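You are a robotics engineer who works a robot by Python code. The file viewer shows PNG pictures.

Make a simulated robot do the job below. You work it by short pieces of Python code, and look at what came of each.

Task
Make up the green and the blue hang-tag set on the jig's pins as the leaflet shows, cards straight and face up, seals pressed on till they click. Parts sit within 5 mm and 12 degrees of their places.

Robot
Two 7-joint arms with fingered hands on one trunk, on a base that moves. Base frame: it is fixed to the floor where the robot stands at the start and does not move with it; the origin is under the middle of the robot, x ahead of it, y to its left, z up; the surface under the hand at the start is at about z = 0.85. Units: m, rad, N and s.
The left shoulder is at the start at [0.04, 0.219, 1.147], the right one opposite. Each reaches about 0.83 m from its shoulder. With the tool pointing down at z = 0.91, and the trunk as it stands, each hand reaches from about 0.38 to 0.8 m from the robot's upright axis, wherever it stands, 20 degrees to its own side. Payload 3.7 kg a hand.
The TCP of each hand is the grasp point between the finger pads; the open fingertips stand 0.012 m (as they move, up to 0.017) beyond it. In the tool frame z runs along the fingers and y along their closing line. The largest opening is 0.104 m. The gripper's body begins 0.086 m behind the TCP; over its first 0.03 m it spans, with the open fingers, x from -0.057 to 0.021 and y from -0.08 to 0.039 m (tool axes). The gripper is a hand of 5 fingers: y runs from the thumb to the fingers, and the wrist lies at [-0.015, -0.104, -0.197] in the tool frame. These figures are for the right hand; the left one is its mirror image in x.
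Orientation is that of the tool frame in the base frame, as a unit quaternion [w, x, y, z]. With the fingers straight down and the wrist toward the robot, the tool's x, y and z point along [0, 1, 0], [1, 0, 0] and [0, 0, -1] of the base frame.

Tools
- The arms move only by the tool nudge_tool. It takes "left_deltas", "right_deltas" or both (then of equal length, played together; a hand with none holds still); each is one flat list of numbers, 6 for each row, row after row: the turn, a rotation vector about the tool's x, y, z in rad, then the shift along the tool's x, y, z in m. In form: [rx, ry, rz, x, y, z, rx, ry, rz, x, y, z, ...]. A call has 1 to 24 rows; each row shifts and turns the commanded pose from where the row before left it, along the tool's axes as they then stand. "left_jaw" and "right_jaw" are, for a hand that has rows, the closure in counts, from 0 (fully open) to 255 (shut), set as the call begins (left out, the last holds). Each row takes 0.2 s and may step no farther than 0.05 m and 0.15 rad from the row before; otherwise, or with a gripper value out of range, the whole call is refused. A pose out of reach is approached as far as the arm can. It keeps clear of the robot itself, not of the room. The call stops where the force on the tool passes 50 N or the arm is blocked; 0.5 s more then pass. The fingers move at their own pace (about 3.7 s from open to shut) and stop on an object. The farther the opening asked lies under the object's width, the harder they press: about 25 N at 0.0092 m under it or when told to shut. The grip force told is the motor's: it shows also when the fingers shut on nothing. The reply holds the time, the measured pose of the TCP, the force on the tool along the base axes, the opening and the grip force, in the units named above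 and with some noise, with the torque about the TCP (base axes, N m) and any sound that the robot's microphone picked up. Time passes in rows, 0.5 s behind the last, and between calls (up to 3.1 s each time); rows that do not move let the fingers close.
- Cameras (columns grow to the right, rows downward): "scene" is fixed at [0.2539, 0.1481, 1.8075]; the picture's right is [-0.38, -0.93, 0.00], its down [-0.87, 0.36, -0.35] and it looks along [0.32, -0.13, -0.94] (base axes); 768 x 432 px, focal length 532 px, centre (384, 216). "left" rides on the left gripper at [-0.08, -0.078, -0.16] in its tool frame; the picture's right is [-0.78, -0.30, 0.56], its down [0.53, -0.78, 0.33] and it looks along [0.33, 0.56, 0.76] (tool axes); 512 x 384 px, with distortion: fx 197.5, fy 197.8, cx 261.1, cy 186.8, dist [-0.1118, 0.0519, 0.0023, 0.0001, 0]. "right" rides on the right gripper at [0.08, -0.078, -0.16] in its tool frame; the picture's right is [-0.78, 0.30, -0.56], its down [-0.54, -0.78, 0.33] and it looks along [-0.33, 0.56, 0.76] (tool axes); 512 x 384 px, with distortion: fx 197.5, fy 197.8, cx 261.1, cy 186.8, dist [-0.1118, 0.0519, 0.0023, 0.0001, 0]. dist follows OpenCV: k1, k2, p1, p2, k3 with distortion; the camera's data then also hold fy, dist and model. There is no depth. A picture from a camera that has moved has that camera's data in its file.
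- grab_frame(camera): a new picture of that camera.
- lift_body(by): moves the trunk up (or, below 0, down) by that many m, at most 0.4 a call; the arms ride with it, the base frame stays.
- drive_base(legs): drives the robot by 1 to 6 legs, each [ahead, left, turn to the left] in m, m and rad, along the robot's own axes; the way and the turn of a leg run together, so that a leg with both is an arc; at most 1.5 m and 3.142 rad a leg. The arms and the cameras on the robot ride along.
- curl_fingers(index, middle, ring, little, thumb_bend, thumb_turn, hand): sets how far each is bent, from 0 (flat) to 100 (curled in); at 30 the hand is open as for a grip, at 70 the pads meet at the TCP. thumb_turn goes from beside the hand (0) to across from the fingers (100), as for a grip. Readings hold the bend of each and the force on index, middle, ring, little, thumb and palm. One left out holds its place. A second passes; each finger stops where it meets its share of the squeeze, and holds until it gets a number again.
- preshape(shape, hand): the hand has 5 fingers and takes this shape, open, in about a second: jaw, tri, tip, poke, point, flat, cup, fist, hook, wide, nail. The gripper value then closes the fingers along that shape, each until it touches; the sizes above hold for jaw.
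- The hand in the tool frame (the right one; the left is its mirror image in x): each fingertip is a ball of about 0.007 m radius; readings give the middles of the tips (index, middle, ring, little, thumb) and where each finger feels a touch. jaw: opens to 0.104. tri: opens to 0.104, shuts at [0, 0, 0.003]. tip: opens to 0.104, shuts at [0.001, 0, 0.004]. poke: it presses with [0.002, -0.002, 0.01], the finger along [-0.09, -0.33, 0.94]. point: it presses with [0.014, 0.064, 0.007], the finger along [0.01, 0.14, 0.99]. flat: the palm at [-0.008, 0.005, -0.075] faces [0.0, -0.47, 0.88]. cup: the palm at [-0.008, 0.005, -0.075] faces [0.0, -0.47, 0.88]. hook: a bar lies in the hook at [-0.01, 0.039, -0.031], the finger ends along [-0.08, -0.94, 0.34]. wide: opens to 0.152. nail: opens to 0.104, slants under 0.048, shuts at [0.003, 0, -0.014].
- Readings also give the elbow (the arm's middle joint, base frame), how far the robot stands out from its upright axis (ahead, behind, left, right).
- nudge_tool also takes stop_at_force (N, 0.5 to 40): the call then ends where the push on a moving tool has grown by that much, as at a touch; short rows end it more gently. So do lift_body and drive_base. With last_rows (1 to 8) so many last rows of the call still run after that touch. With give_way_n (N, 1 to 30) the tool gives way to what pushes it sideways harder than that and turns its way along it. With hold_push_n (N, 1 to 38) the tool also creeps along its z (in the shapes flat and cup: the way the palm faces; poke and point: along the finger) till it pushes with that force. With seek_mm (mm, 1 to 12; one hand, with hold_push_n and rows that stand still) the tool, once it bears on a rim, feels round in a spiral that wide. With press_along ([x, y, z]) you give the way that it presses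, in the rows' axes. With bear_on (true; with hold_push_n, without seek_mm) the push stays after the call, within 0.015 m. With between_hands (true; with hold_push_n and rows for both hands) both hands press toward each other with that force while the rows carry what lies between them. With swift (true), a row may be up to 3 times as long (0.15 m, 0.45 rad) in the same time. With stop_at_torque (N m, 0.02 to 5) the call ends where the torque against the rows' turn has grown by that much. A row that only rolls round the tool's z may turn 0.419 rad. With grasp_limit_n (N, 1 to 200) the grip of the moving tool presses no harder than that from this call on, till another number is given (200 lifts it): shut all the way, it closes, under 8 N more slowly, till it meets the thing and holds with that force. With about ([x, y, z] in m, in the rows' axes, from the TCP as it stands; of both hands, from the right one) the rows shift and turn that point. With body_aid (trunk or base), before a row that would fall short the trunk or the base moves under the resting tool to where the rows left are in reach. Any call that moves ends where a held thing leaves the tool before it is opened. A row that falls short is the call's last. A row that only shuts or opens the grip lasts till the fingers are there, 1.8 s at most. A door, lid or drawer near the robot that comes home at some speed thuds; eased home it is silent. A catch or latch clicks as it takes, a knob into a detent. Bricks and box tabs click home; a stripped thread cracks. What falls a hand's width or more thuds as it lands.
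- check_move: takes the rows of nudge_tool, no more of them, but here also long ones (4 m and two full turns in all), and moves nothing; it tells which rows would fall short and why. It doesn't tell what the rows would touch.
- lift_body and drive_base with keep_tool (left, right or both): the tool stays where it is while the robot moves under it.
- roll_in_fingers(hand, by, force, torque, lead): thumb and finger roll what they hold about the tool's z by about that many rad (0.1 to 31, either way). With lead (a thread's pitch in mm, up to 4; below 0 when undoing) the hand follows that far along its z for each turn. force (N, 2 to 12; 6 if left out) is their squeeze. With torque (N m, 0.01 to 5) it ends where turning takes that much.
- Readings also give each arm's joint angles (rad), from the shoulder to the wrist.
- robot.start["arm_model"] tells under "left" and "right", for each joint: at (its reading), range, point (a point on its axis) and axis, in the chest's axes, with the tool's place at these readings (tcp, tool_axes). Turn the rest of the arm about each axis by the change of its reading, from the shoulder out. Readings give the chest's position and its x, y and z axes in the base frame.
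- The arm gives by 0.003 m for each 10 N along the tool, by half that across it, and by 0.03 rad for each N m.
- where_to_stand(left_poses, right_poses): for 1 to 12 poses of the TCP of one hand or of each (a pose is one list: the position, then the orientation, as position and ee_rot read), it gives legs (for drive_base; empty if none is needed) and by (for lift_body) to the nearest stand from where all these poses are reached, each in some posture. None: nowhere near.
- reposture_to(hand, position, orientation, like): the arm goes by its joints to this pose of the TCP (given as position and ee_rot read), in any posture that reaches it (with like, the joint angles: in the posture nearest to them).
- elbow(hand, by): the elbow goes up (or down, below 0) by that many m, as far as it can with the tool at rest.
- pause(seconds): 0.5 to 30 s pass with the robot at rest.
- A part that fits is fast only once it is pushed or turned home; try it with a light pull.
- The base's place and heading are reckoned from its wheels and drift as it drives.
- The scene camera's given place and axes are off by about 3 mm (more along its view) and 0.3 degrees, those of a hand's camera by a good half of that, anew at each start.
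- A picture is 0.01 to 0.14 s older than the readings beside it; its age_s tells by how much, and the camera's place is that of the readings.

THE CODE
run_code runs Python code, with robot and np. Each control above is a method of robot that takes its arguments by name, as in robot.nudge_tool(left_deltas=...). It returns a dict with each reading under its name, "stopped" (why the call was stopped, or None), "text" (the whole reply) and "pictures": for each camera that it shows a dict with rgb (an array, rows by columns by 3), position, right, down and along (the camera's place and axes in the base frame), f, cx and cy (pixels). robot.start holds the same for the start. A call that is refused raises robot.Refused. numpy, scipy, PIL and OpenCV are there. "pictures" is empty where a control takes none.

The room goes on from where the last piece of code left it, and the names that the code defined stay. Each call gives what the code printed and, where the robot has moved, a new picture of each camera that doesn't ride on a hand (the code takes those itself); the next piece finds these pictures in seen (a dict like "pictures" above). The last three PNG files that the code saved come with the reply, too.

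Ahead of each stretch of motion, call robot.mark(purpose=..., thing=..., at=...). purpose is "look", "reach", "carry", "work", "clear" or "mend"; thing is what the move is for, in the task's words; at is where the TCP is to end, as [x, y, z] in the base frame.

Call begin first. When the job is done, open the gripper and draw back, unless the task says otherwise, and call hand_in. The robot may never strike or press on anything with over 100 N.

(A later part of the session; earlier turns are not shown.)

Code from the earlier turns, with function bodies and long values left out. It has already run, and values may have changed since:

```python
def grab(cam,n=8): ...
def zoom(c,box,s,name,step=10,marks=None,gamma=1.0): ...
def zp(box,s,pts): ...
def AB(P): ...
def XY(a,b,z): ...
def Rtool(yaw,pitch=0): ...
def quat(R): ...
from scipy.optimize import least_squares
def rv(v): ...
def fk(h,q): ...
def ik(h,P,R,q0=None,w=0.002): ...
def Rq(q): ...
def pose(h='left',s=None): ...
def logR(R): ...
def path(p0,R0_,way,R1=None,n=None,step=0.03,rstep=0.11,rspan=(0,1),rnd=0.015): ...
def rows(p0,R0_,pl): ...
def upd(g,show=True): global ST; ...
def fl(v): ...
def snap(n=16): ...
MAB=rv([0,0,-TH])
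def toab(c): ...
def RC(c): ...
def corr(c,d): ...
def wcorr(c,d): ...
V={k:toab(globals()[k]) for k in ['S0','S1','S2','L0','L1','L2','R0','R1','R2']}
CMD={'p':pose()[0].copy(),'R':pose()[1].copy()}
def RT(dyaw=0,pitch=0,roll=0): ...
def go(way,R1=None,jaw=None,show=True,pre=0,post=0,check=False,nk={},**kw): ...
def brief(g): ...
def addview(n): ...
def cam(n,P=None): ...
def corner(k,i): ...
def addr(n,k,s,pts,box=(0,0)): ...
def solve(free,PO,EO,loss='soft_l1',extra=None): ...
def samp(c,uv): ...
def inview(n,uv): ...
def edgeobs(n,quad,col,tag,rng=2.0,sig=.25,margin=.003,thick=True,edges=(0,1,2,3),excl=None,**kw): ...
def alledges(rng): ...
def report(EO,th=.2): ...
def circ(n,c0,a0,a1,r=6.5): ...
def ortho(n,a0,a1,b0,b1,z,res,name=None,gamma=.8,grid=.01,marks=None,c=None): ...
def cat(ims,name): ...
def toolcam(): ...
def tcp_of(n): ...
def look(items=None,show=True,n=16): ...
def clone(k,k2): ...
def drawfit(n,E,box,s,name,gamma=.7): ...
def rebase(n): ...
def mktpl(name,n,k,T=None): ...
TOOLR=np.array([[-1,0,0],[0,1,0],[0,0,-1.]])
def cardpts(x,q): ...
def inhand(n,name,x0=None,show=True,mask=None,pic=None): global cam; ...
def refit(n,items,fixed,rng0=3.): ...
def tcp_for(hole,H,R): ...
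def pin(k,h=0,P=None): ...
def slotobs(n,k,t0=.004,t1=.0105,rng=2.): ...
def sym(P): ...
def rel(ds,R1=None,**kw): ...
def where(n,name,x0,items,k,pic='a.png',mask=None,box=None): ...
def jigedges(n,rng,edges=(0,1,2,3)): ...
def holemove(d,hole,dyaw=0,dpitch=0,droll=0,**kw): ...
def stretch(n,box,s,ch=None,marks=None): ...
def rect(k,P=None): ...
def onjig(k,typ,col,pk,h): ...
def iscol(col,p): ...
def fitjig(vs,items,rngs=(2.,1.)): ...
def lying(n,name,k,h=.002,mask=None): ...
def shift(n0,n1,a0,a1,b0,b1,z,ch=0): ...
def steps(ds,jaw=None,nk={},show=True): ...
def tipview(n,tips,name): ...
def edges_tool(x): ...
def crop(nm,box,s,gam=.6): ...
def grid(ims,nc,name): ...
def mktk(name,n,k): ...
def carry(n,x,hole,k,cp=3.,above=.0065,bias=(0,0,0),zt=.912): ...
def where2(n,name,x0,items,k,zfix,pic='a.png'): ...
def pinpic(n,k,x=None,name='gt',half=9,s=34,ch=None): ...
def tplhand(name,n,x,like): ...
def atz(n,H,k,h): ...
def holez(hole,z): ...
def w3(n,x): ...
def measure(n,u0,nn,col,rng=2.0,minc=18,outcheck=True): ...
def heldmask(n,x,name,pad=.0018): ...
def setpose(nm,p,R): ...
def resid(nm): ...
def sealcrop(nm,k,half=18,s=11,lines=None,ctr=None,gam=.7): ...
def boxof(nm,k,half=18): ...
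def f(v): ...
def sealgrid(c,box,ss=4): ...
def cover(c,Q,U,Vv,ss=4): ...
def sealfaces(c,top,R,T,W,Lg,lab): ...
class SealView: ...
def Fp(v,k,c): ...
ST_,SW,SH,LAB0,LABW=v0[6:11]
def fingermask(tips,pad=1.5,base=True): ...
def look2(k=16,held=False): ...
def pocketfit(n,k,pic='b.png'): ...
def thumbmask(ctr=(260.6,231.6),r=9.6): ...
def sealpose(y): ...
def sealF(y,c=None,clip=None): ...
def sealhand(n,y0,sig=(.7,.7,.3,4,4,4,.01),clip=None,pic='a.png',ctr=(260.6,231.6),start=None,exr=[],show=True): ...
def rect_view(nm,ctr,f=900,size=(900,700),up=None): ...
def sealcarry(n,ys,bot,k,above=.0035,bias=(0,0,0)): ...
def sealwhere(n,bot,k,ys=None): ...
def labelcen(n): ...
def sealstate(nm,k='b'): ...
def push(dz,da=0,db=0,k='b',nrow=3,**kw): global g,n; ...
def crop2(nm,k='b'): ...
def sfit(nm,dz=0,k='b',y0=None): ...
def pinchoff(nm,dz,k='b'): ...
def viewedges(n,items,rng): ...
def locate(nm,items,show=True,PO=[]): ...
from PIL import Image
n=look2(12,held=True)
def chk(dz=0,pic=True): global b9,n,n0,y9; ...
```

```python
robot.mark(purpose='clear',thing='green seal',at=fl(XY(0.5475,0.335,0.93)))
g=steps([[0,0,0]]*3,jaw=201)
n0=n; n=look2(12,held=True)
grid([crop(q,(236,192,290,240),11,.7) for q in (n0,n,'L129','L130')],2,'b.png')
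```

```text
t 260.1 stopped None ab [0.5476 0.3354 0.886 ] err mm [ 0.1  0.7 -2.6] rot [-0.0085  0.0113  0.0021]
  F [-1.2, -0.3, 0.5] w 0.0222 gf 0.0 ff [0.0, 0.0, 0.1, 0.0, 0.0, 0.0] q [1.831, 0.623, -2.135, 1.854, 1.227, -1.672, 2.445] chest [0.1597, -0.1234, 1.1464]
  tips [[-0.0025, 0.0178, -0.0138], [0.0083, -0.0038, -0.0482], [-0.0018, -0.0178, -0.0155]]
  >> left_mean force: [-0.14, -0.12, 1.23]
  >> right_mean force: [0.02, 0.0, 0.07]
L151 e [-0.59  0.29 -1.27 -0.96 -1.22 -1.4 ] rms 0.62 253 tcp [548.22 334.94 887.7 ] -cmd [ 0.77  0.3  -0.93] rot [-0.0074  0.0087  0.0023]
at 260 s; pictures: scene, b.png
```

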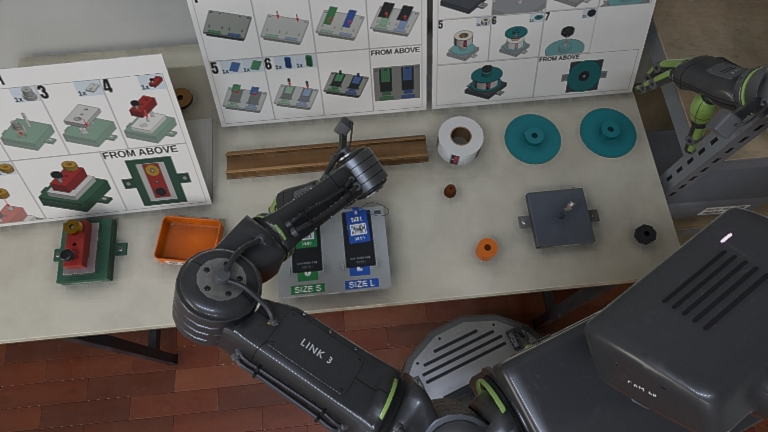

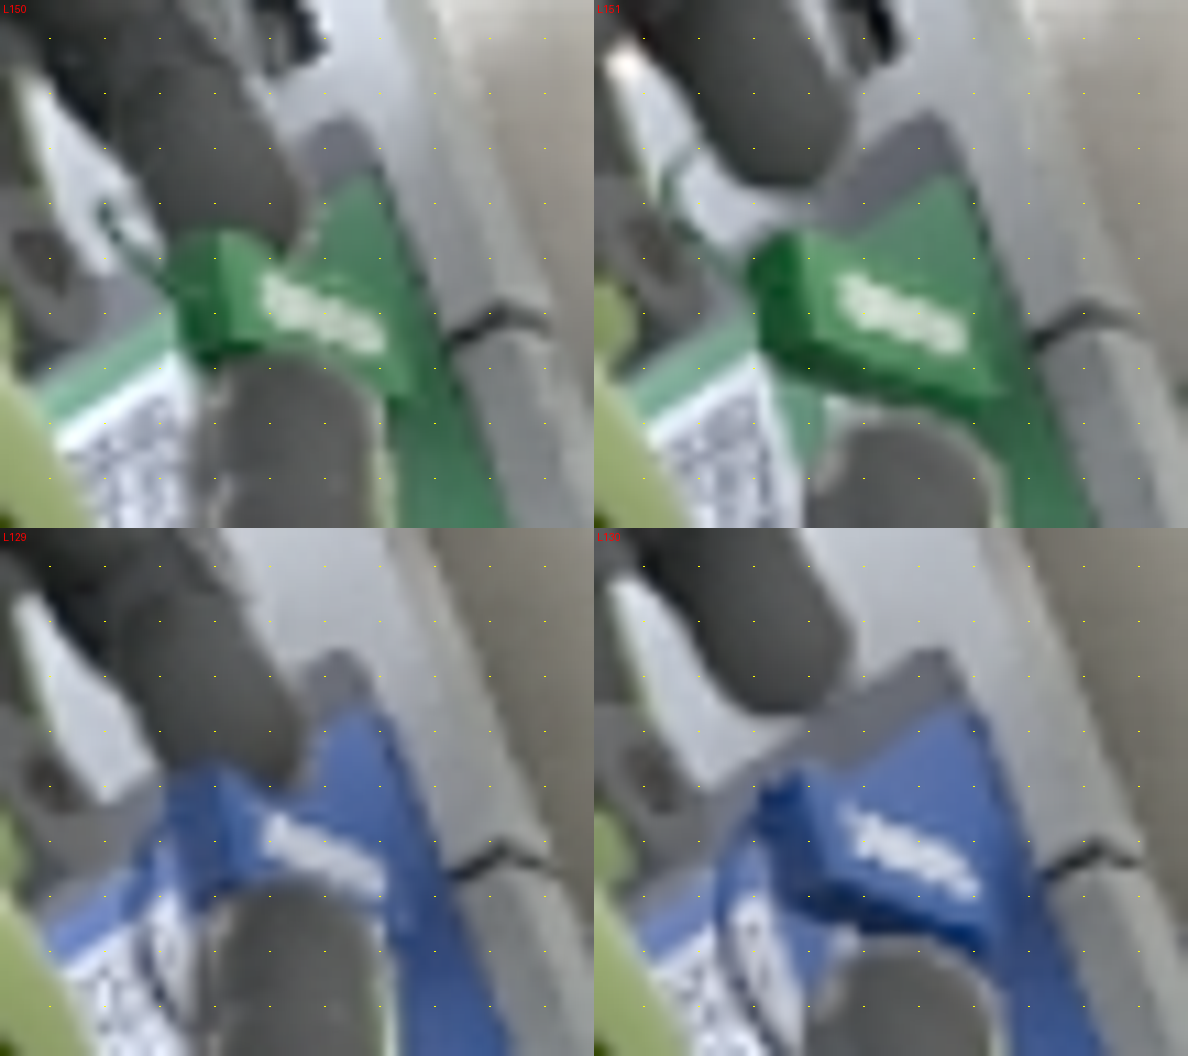

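```python
def pinfit(nm,k,free=False):
    c=cam(nm)
    def F(v):
        R=rv(np.radians([v[2],v[3],v[1]])); b=pin(k)+np.array([v[4],v[5],v[0]])*1e-3
        return sealfaces(c,b+R@[0,0,.0261],R,ST_,SW,.0261,(LAB0*SH/.0261,1-LAB0*SH/.0261,LABW))
    v=np.array([3.,0,0,0,0,0]); sg=np.array([5,10,3 if free else .01,3 if free else .01,.15,.15])
    for it in range(2):
        w=SealView(nm,c,F(v),fingermask(V[nm]['tips'],1.2,False),band=2.)
        s=least_squares(lambda u:np.r_[w.res(F(u)),(u-[3,0,0,0,0,0])/sg*2],v,loss='soft_l1',f_scale=1.5); v=s.x
    print(nm,k,'z,yaw,roll,pitch,da,db',np.round(v,2),'rms',round(s.fun.std(),2)); return w.pic(F(v),11)
ims=[pinfit(n,'g'),pinfit('L130','b'),pinfit(n,'g',True),pinfit('L130','b',True)]
grid(ims[:2],2,'a.png')
print(robot.start['left_position'],robot.start['left_ee_rot'],AB(np.array(robot.start['left_position'])))
```

```text
L151 g z,yaw,roll,pitch,da,db [ 2.87 -4.98  0.    0.   -0.06 -0.02] rms 1.59
L130 b z,yaw,roll,pitch,da,db [ 3.09 -1.47  0.    0.    0.01  0.18] rms 1.7
L151 g z,yaw,roll,pitch,da,db [ 6.14 -3.93  5.32  4.37  0.09  0.06] rms 1.26
L130 b z,yaw,roll,pitch,da,db [ 6.66 -2.58  5.17  4.72  0.22  0.13] rms 1.33
[0.5277, 0.247, 1.1116] [-0.001, 0.707, 0.707, -0.001] [[0.4324 0.3905 1.1116]]
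at 260 s; pictures: a.png
```

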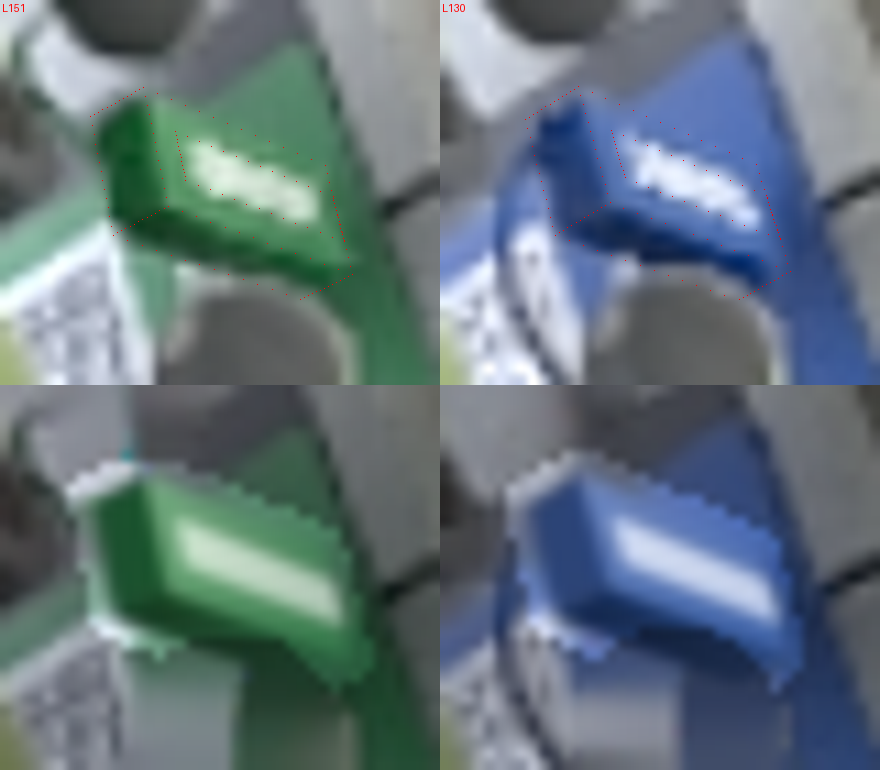

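```python
def pinfit(nm,k,free=False):
    c=cam(nm)
    def F(v):
        R=rv(np.radians([v[2],v[3],v[1]])); b=pin(k)+np.array([v[4],v[5],v[0]])*1e-3
        return sealfaces(c,b+R@[0,0,.0261],R,ST_,SW,.0261,(LAB0,.0261-LAB0,LABW))
    v=np.array([3.,0,0,0,0,0]); sg=np.array([5,10,3 if free else .01,3 if free else .01,.15,.15])
    for it in range(2):
        w=SealView(nm,c,F(v),fingermask(V[nm]['tips'],1.2,False),band=2.)
        s=least_squares(lambda u:np.r_[w.res(F(u)),(u-[3,0,0,0,0,0])/sg*2],v,loss='soft_l1',f_scale=1.5); v=s.x
    print(nm,k,'z,yaw,roll,pitch,da,db',np.round(v,2),'rms',round(s.fun.std(),2)); return w.pic(F(v),11)
ims=[pinfit(n,'g'),pinfit('L130','b'),pinfit(n,'g',True),pinfit('L130','b',True)]
p0=AB(CMD['p'])[0]
way=[p0+[0,0,.06],[.49,.41,1.02]]
print(go(way,MAB.T@TOOLR,check=True,rnd=.025,step=.03))
for p_,R_ in path(CMD['p'],CMD['R'],[XY(*w) for w in way],MAB.T@TOOLR,rnd=.025,n=12): print(np.round(AB(p_)[0],4))
```

```text
L151 g z,yaw,roll,pitch,da,db [ 2.86 -5.67  0.   -0.    0.06 -0.1 ] rms 1.11
L130 b z,yaw,roll,pitch,da,db [ 3.16 -3.39  0.   -0.    0.26  0.03] rms 1.14
L151 g z,yaw,roll,pitch,da,db [ 2.55 -5.71  0.13 -1.15  0.31  0.02] rms 1.07
L130 b z,yaw,roll,pitch,da,db [ 3.36 -2.85  0.6  -0.36  0.45  0.06] rms 1.13
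every row is in reach
left fingertips at the last pose, as now bent (base frame): [[0.597, 0.265, 1.033], [0.58, 0.247, 1.067], [0.564, 0.249, 1.075], [0.553, 0.251, 1.081], [0.586, 0.23, 1.033]]
[0.5474 0.3346 0.8945]
[0.5474 0.3346 0.9061]
[0.5474 0.3346 0.9237]
[0.5458 0.3369 0.9409]
[0.5404 0.3439 0.9559]
[0.5324 0.3544 0.9673]
[0.5239 0.3655 0.9779]
[0.5154 0.3766 0.9884]
[0.507  0.3877 0.9989]
[0.4985 0.3989 1.0095]
[0.4928 0.4063 1.0165]
[0.49 0.41 1.02]
at 260 s; pictures: scene
```

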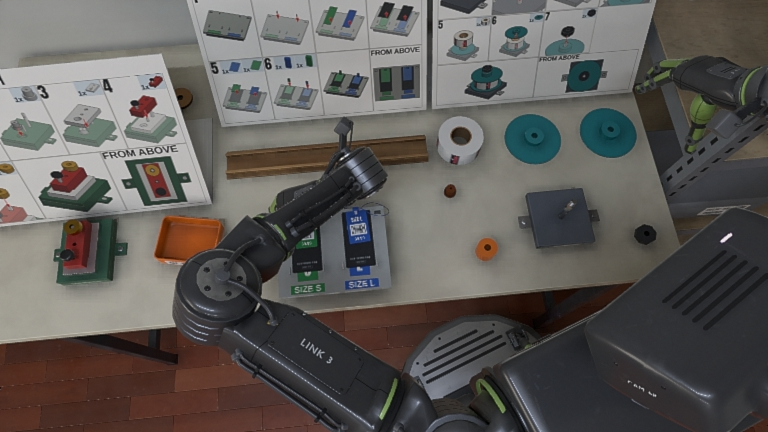

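```python
way=[p0+[0,0,.065],[.495,.43,1.02]]
t=go(way,MAB.T@TOOLR,check=True,rnd=.025,step=.03); print(t); assert t.startswith('every row')
robot.mark(purpose='clear',thing='green seal',at=fl(XY(*way[-1])))
g=go(way,MAB.T@TOOLR,jaw=0,rnd=.025,n=13,post=1)
n=look(n=8)
Image.fromarray(np.clip(V[n]['rgb'],0,255).astype(np.uint8)).resize((1536,1152),Image.LANCZOS).save('a.png')
S9=grab('scene',16)
a=S9['f32'] if 'f32' in S9 else S9['rgb']
Image.fromarray(np.clip(a,0,255).astype(np.uint8)).crop((255,175,410,310)).resize((1240,1080),Image.LANCZOS).save('b.png')
```

```text
every row is in reach
left fingertips at the last pose, as now bent (base frame): [[0.607, 0.283, 1.033], [0.59, 0.265, 1.067], [0.574, 0.266, 1.075], [0.564, 0.269, 1.081], [0.596, 0.248, 1.034]]
t 263.1 stopped None ab [0.4971 0.4311 1.0194] err mm [ 2.1  1.1 -0.6] rot [-0.0124  0.012   0.0004]
  F [-0.3, -0.8, -0.9] w 0.1009 gf 0.0 ff [0.0, 0.0, 0.1, 0.0, 0.1, 0.1] q [2.176, 0.988, -2.108, 1.925, 1.286, -1.766, 2.032] chest [0.1589, -0.1225, 1.1462]
  tips [[0.0009, 0.056, 0.0029], [0.0102, -0.0041, -0.0474], [-0.0001, -0.0607, 0.0019]]
at 263 s; pictures: scene, a.png, b.png
```

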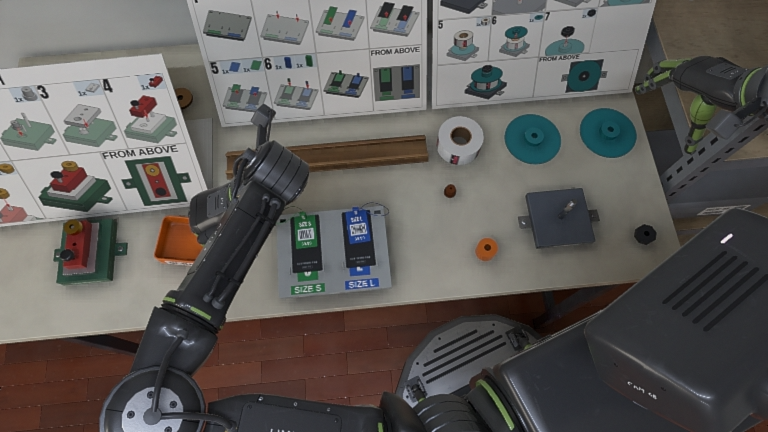

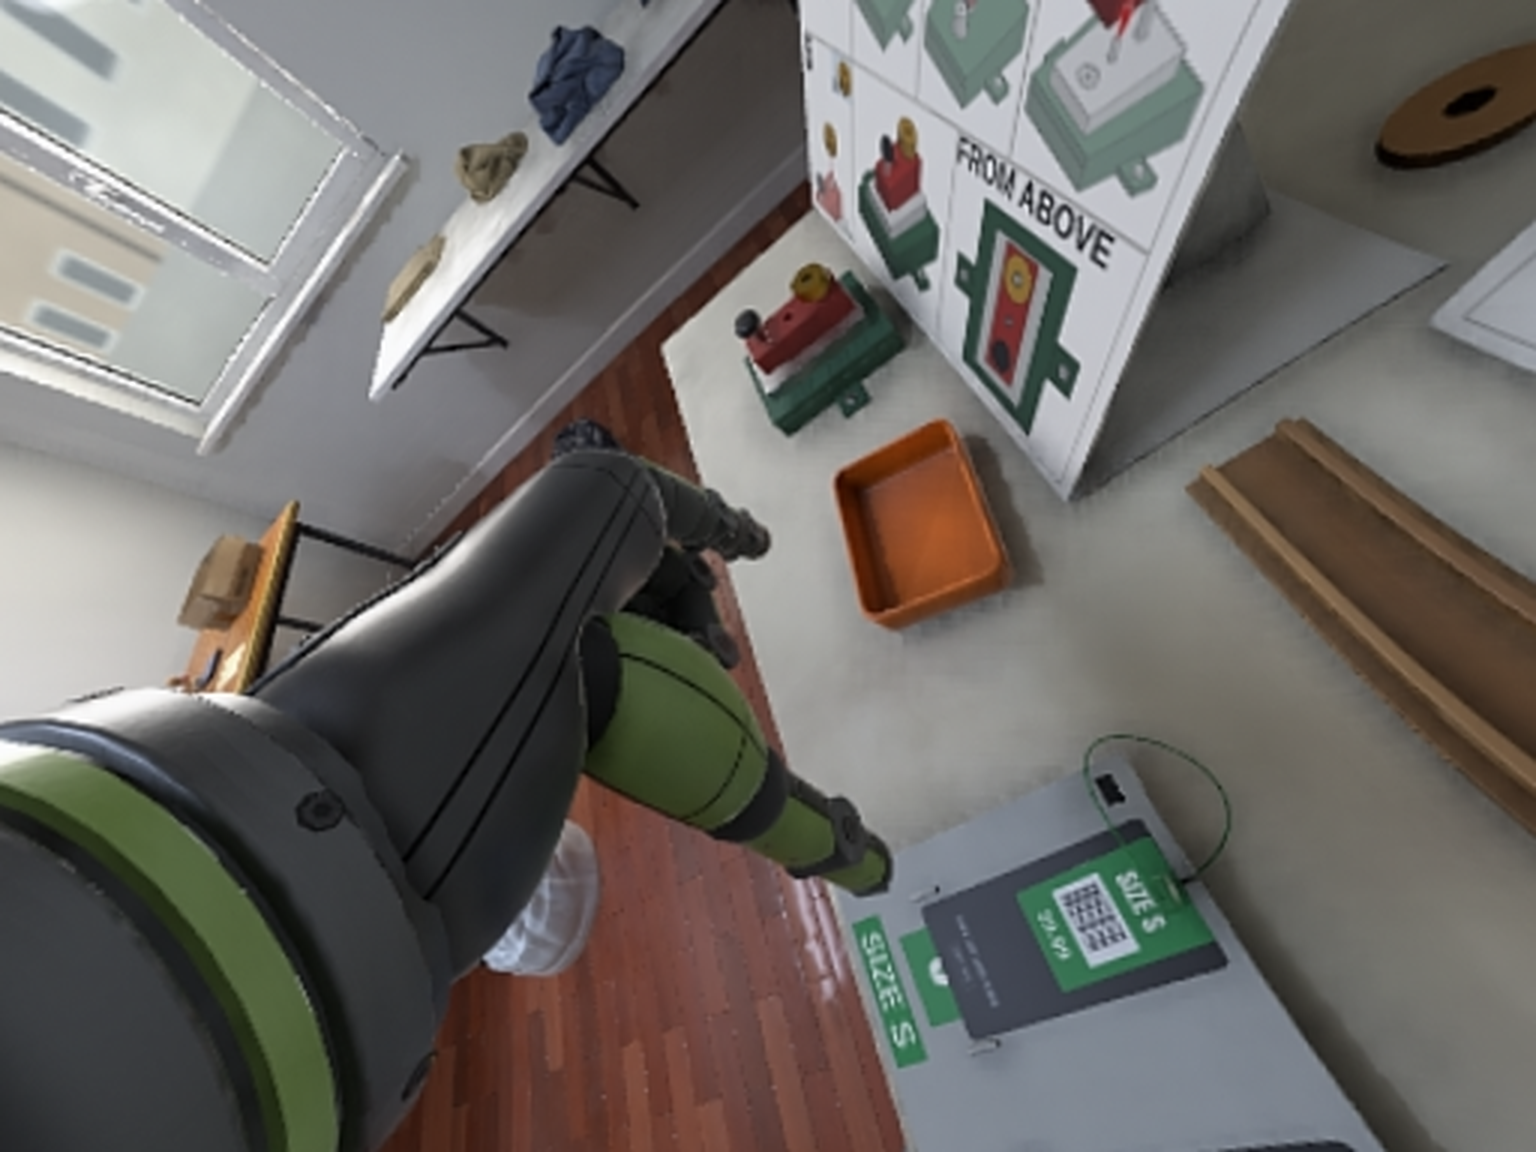

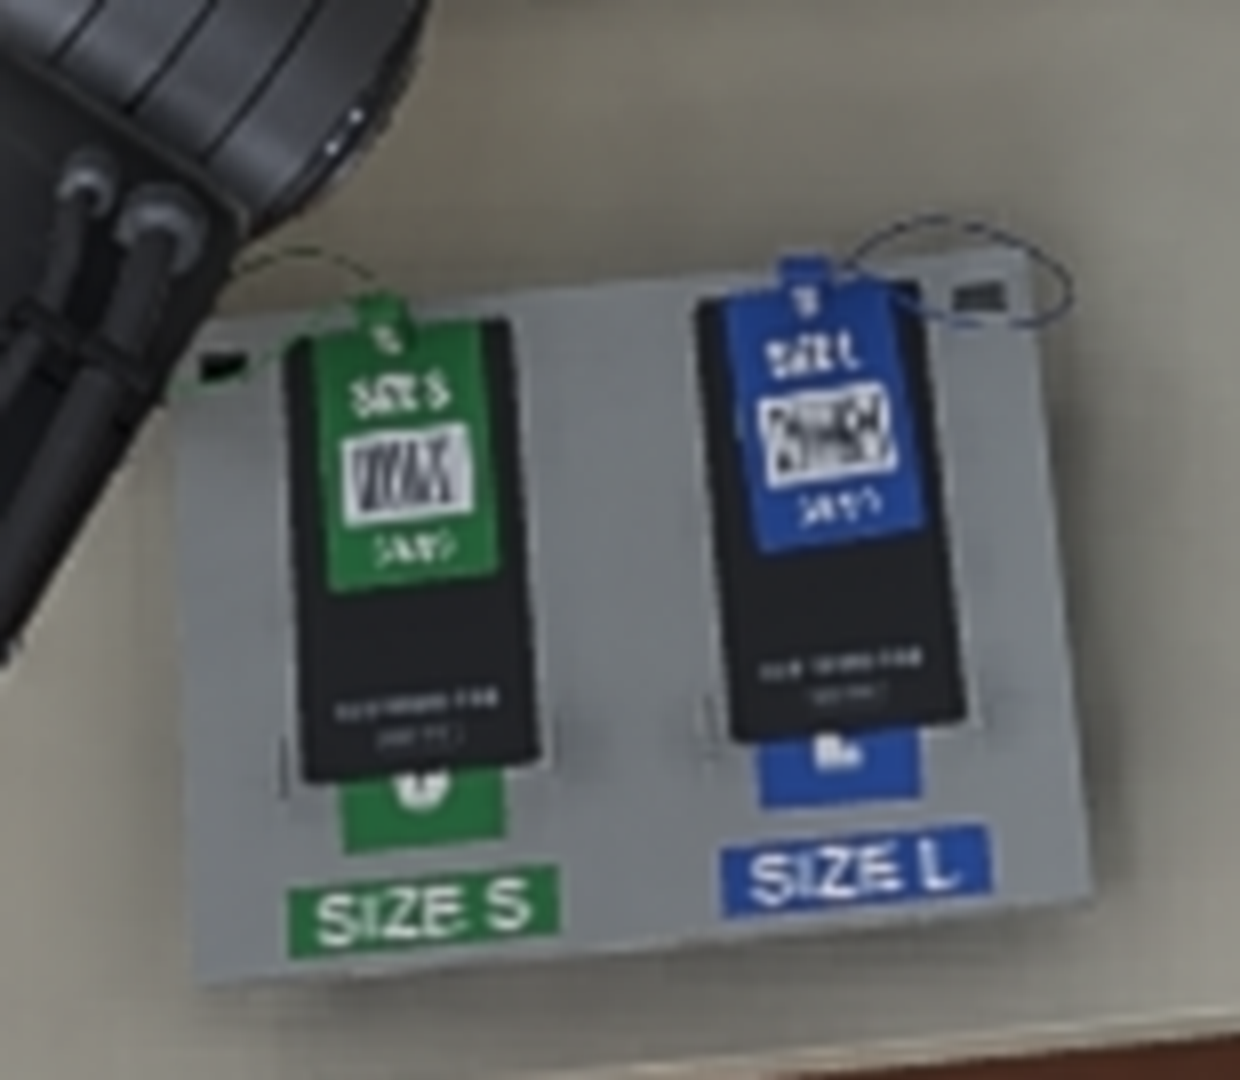

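```python
im=Image.fromarray(np.clip(a,0,255).astype(np.uint8))
im.crop((190,0,435,130)).resize((1470,780),Image.LANCZOS).save('a.png')
s0=robot.start['pictures']['scene']['rgb']
d=np.abs(s0.astype(float)*(a.mean()/s0.mean())-a).mean(2)
Image.fromarray(np.vstack([s0,np.array(im),np.repeat(np.clip(d*4,0,255)[...,None],3,2).astype(np.uint8)])).save('b.png')
```

```text
at 263 s; pictures: a.png, b.png
```

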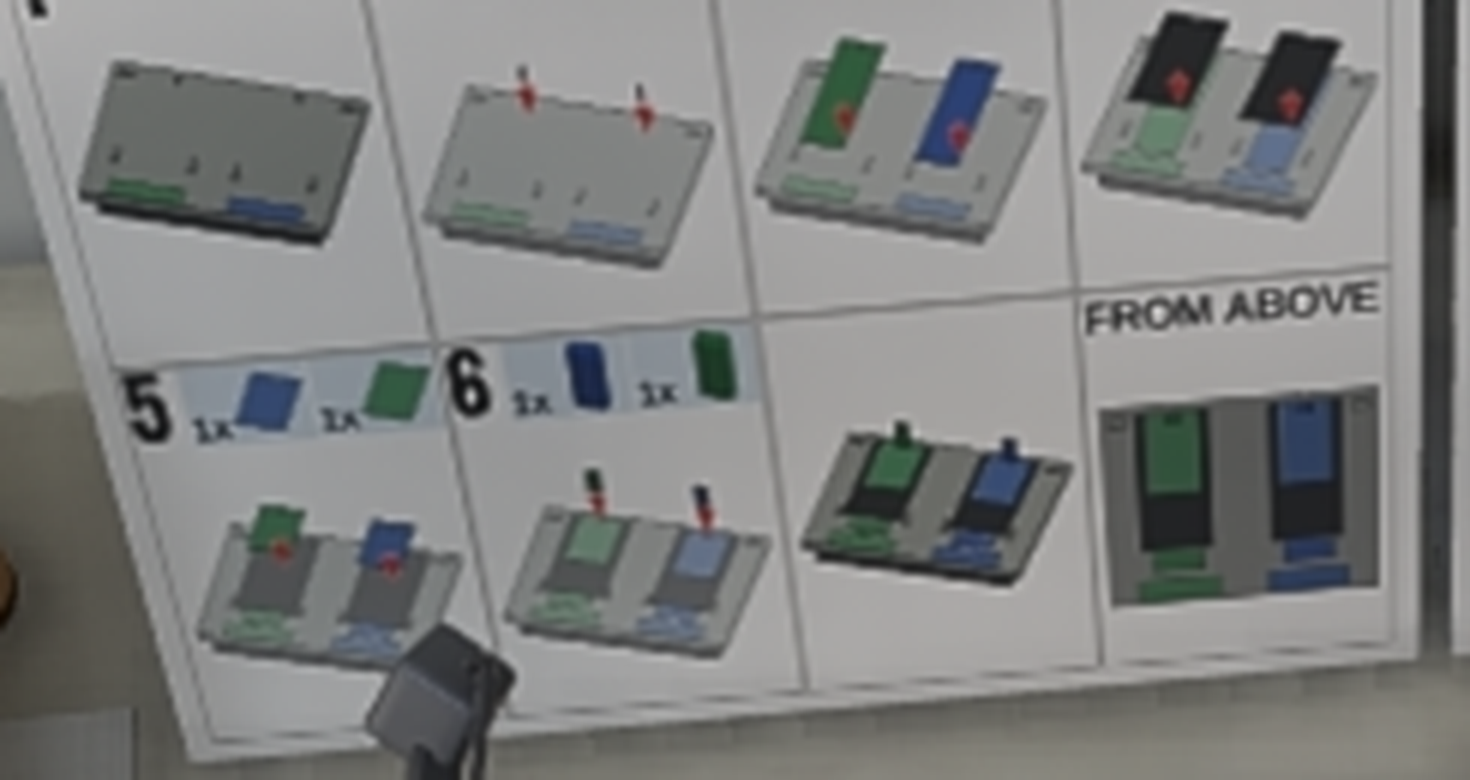

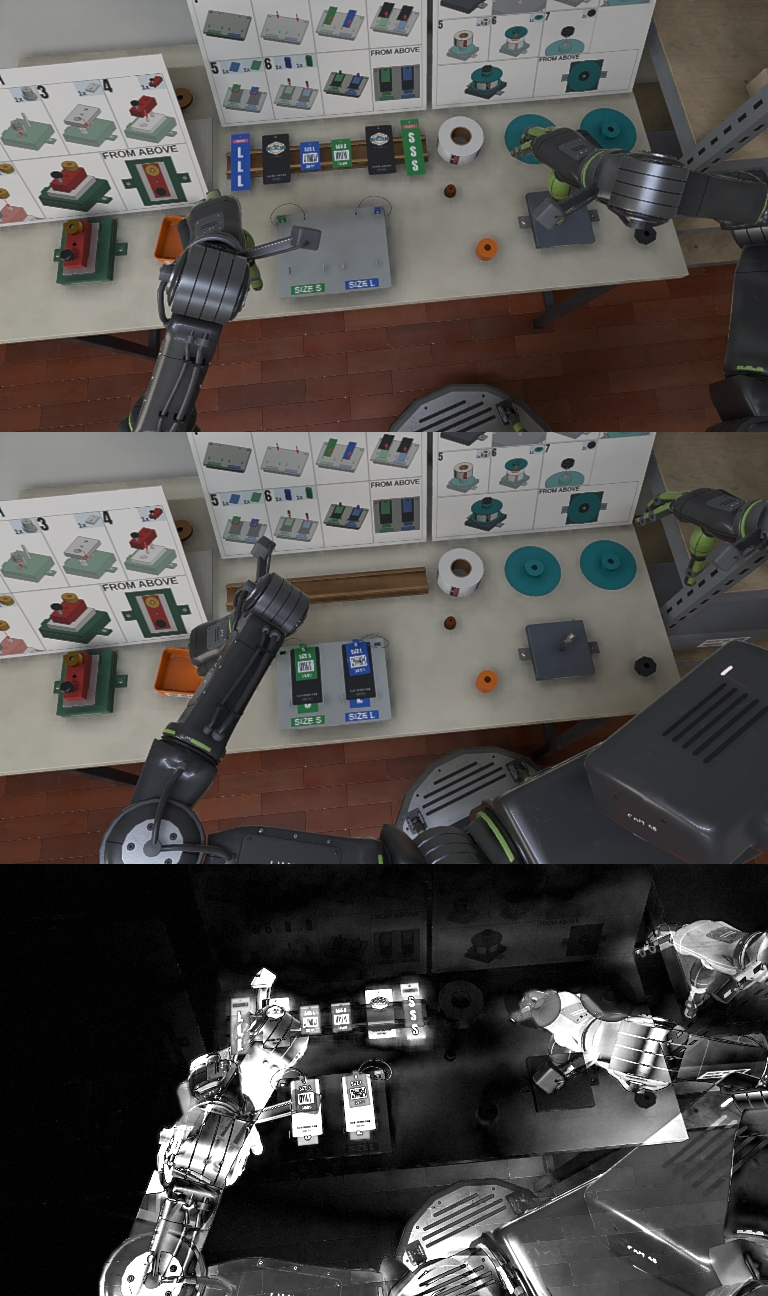

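Request:
hand_in()

```text
Handed in.
```

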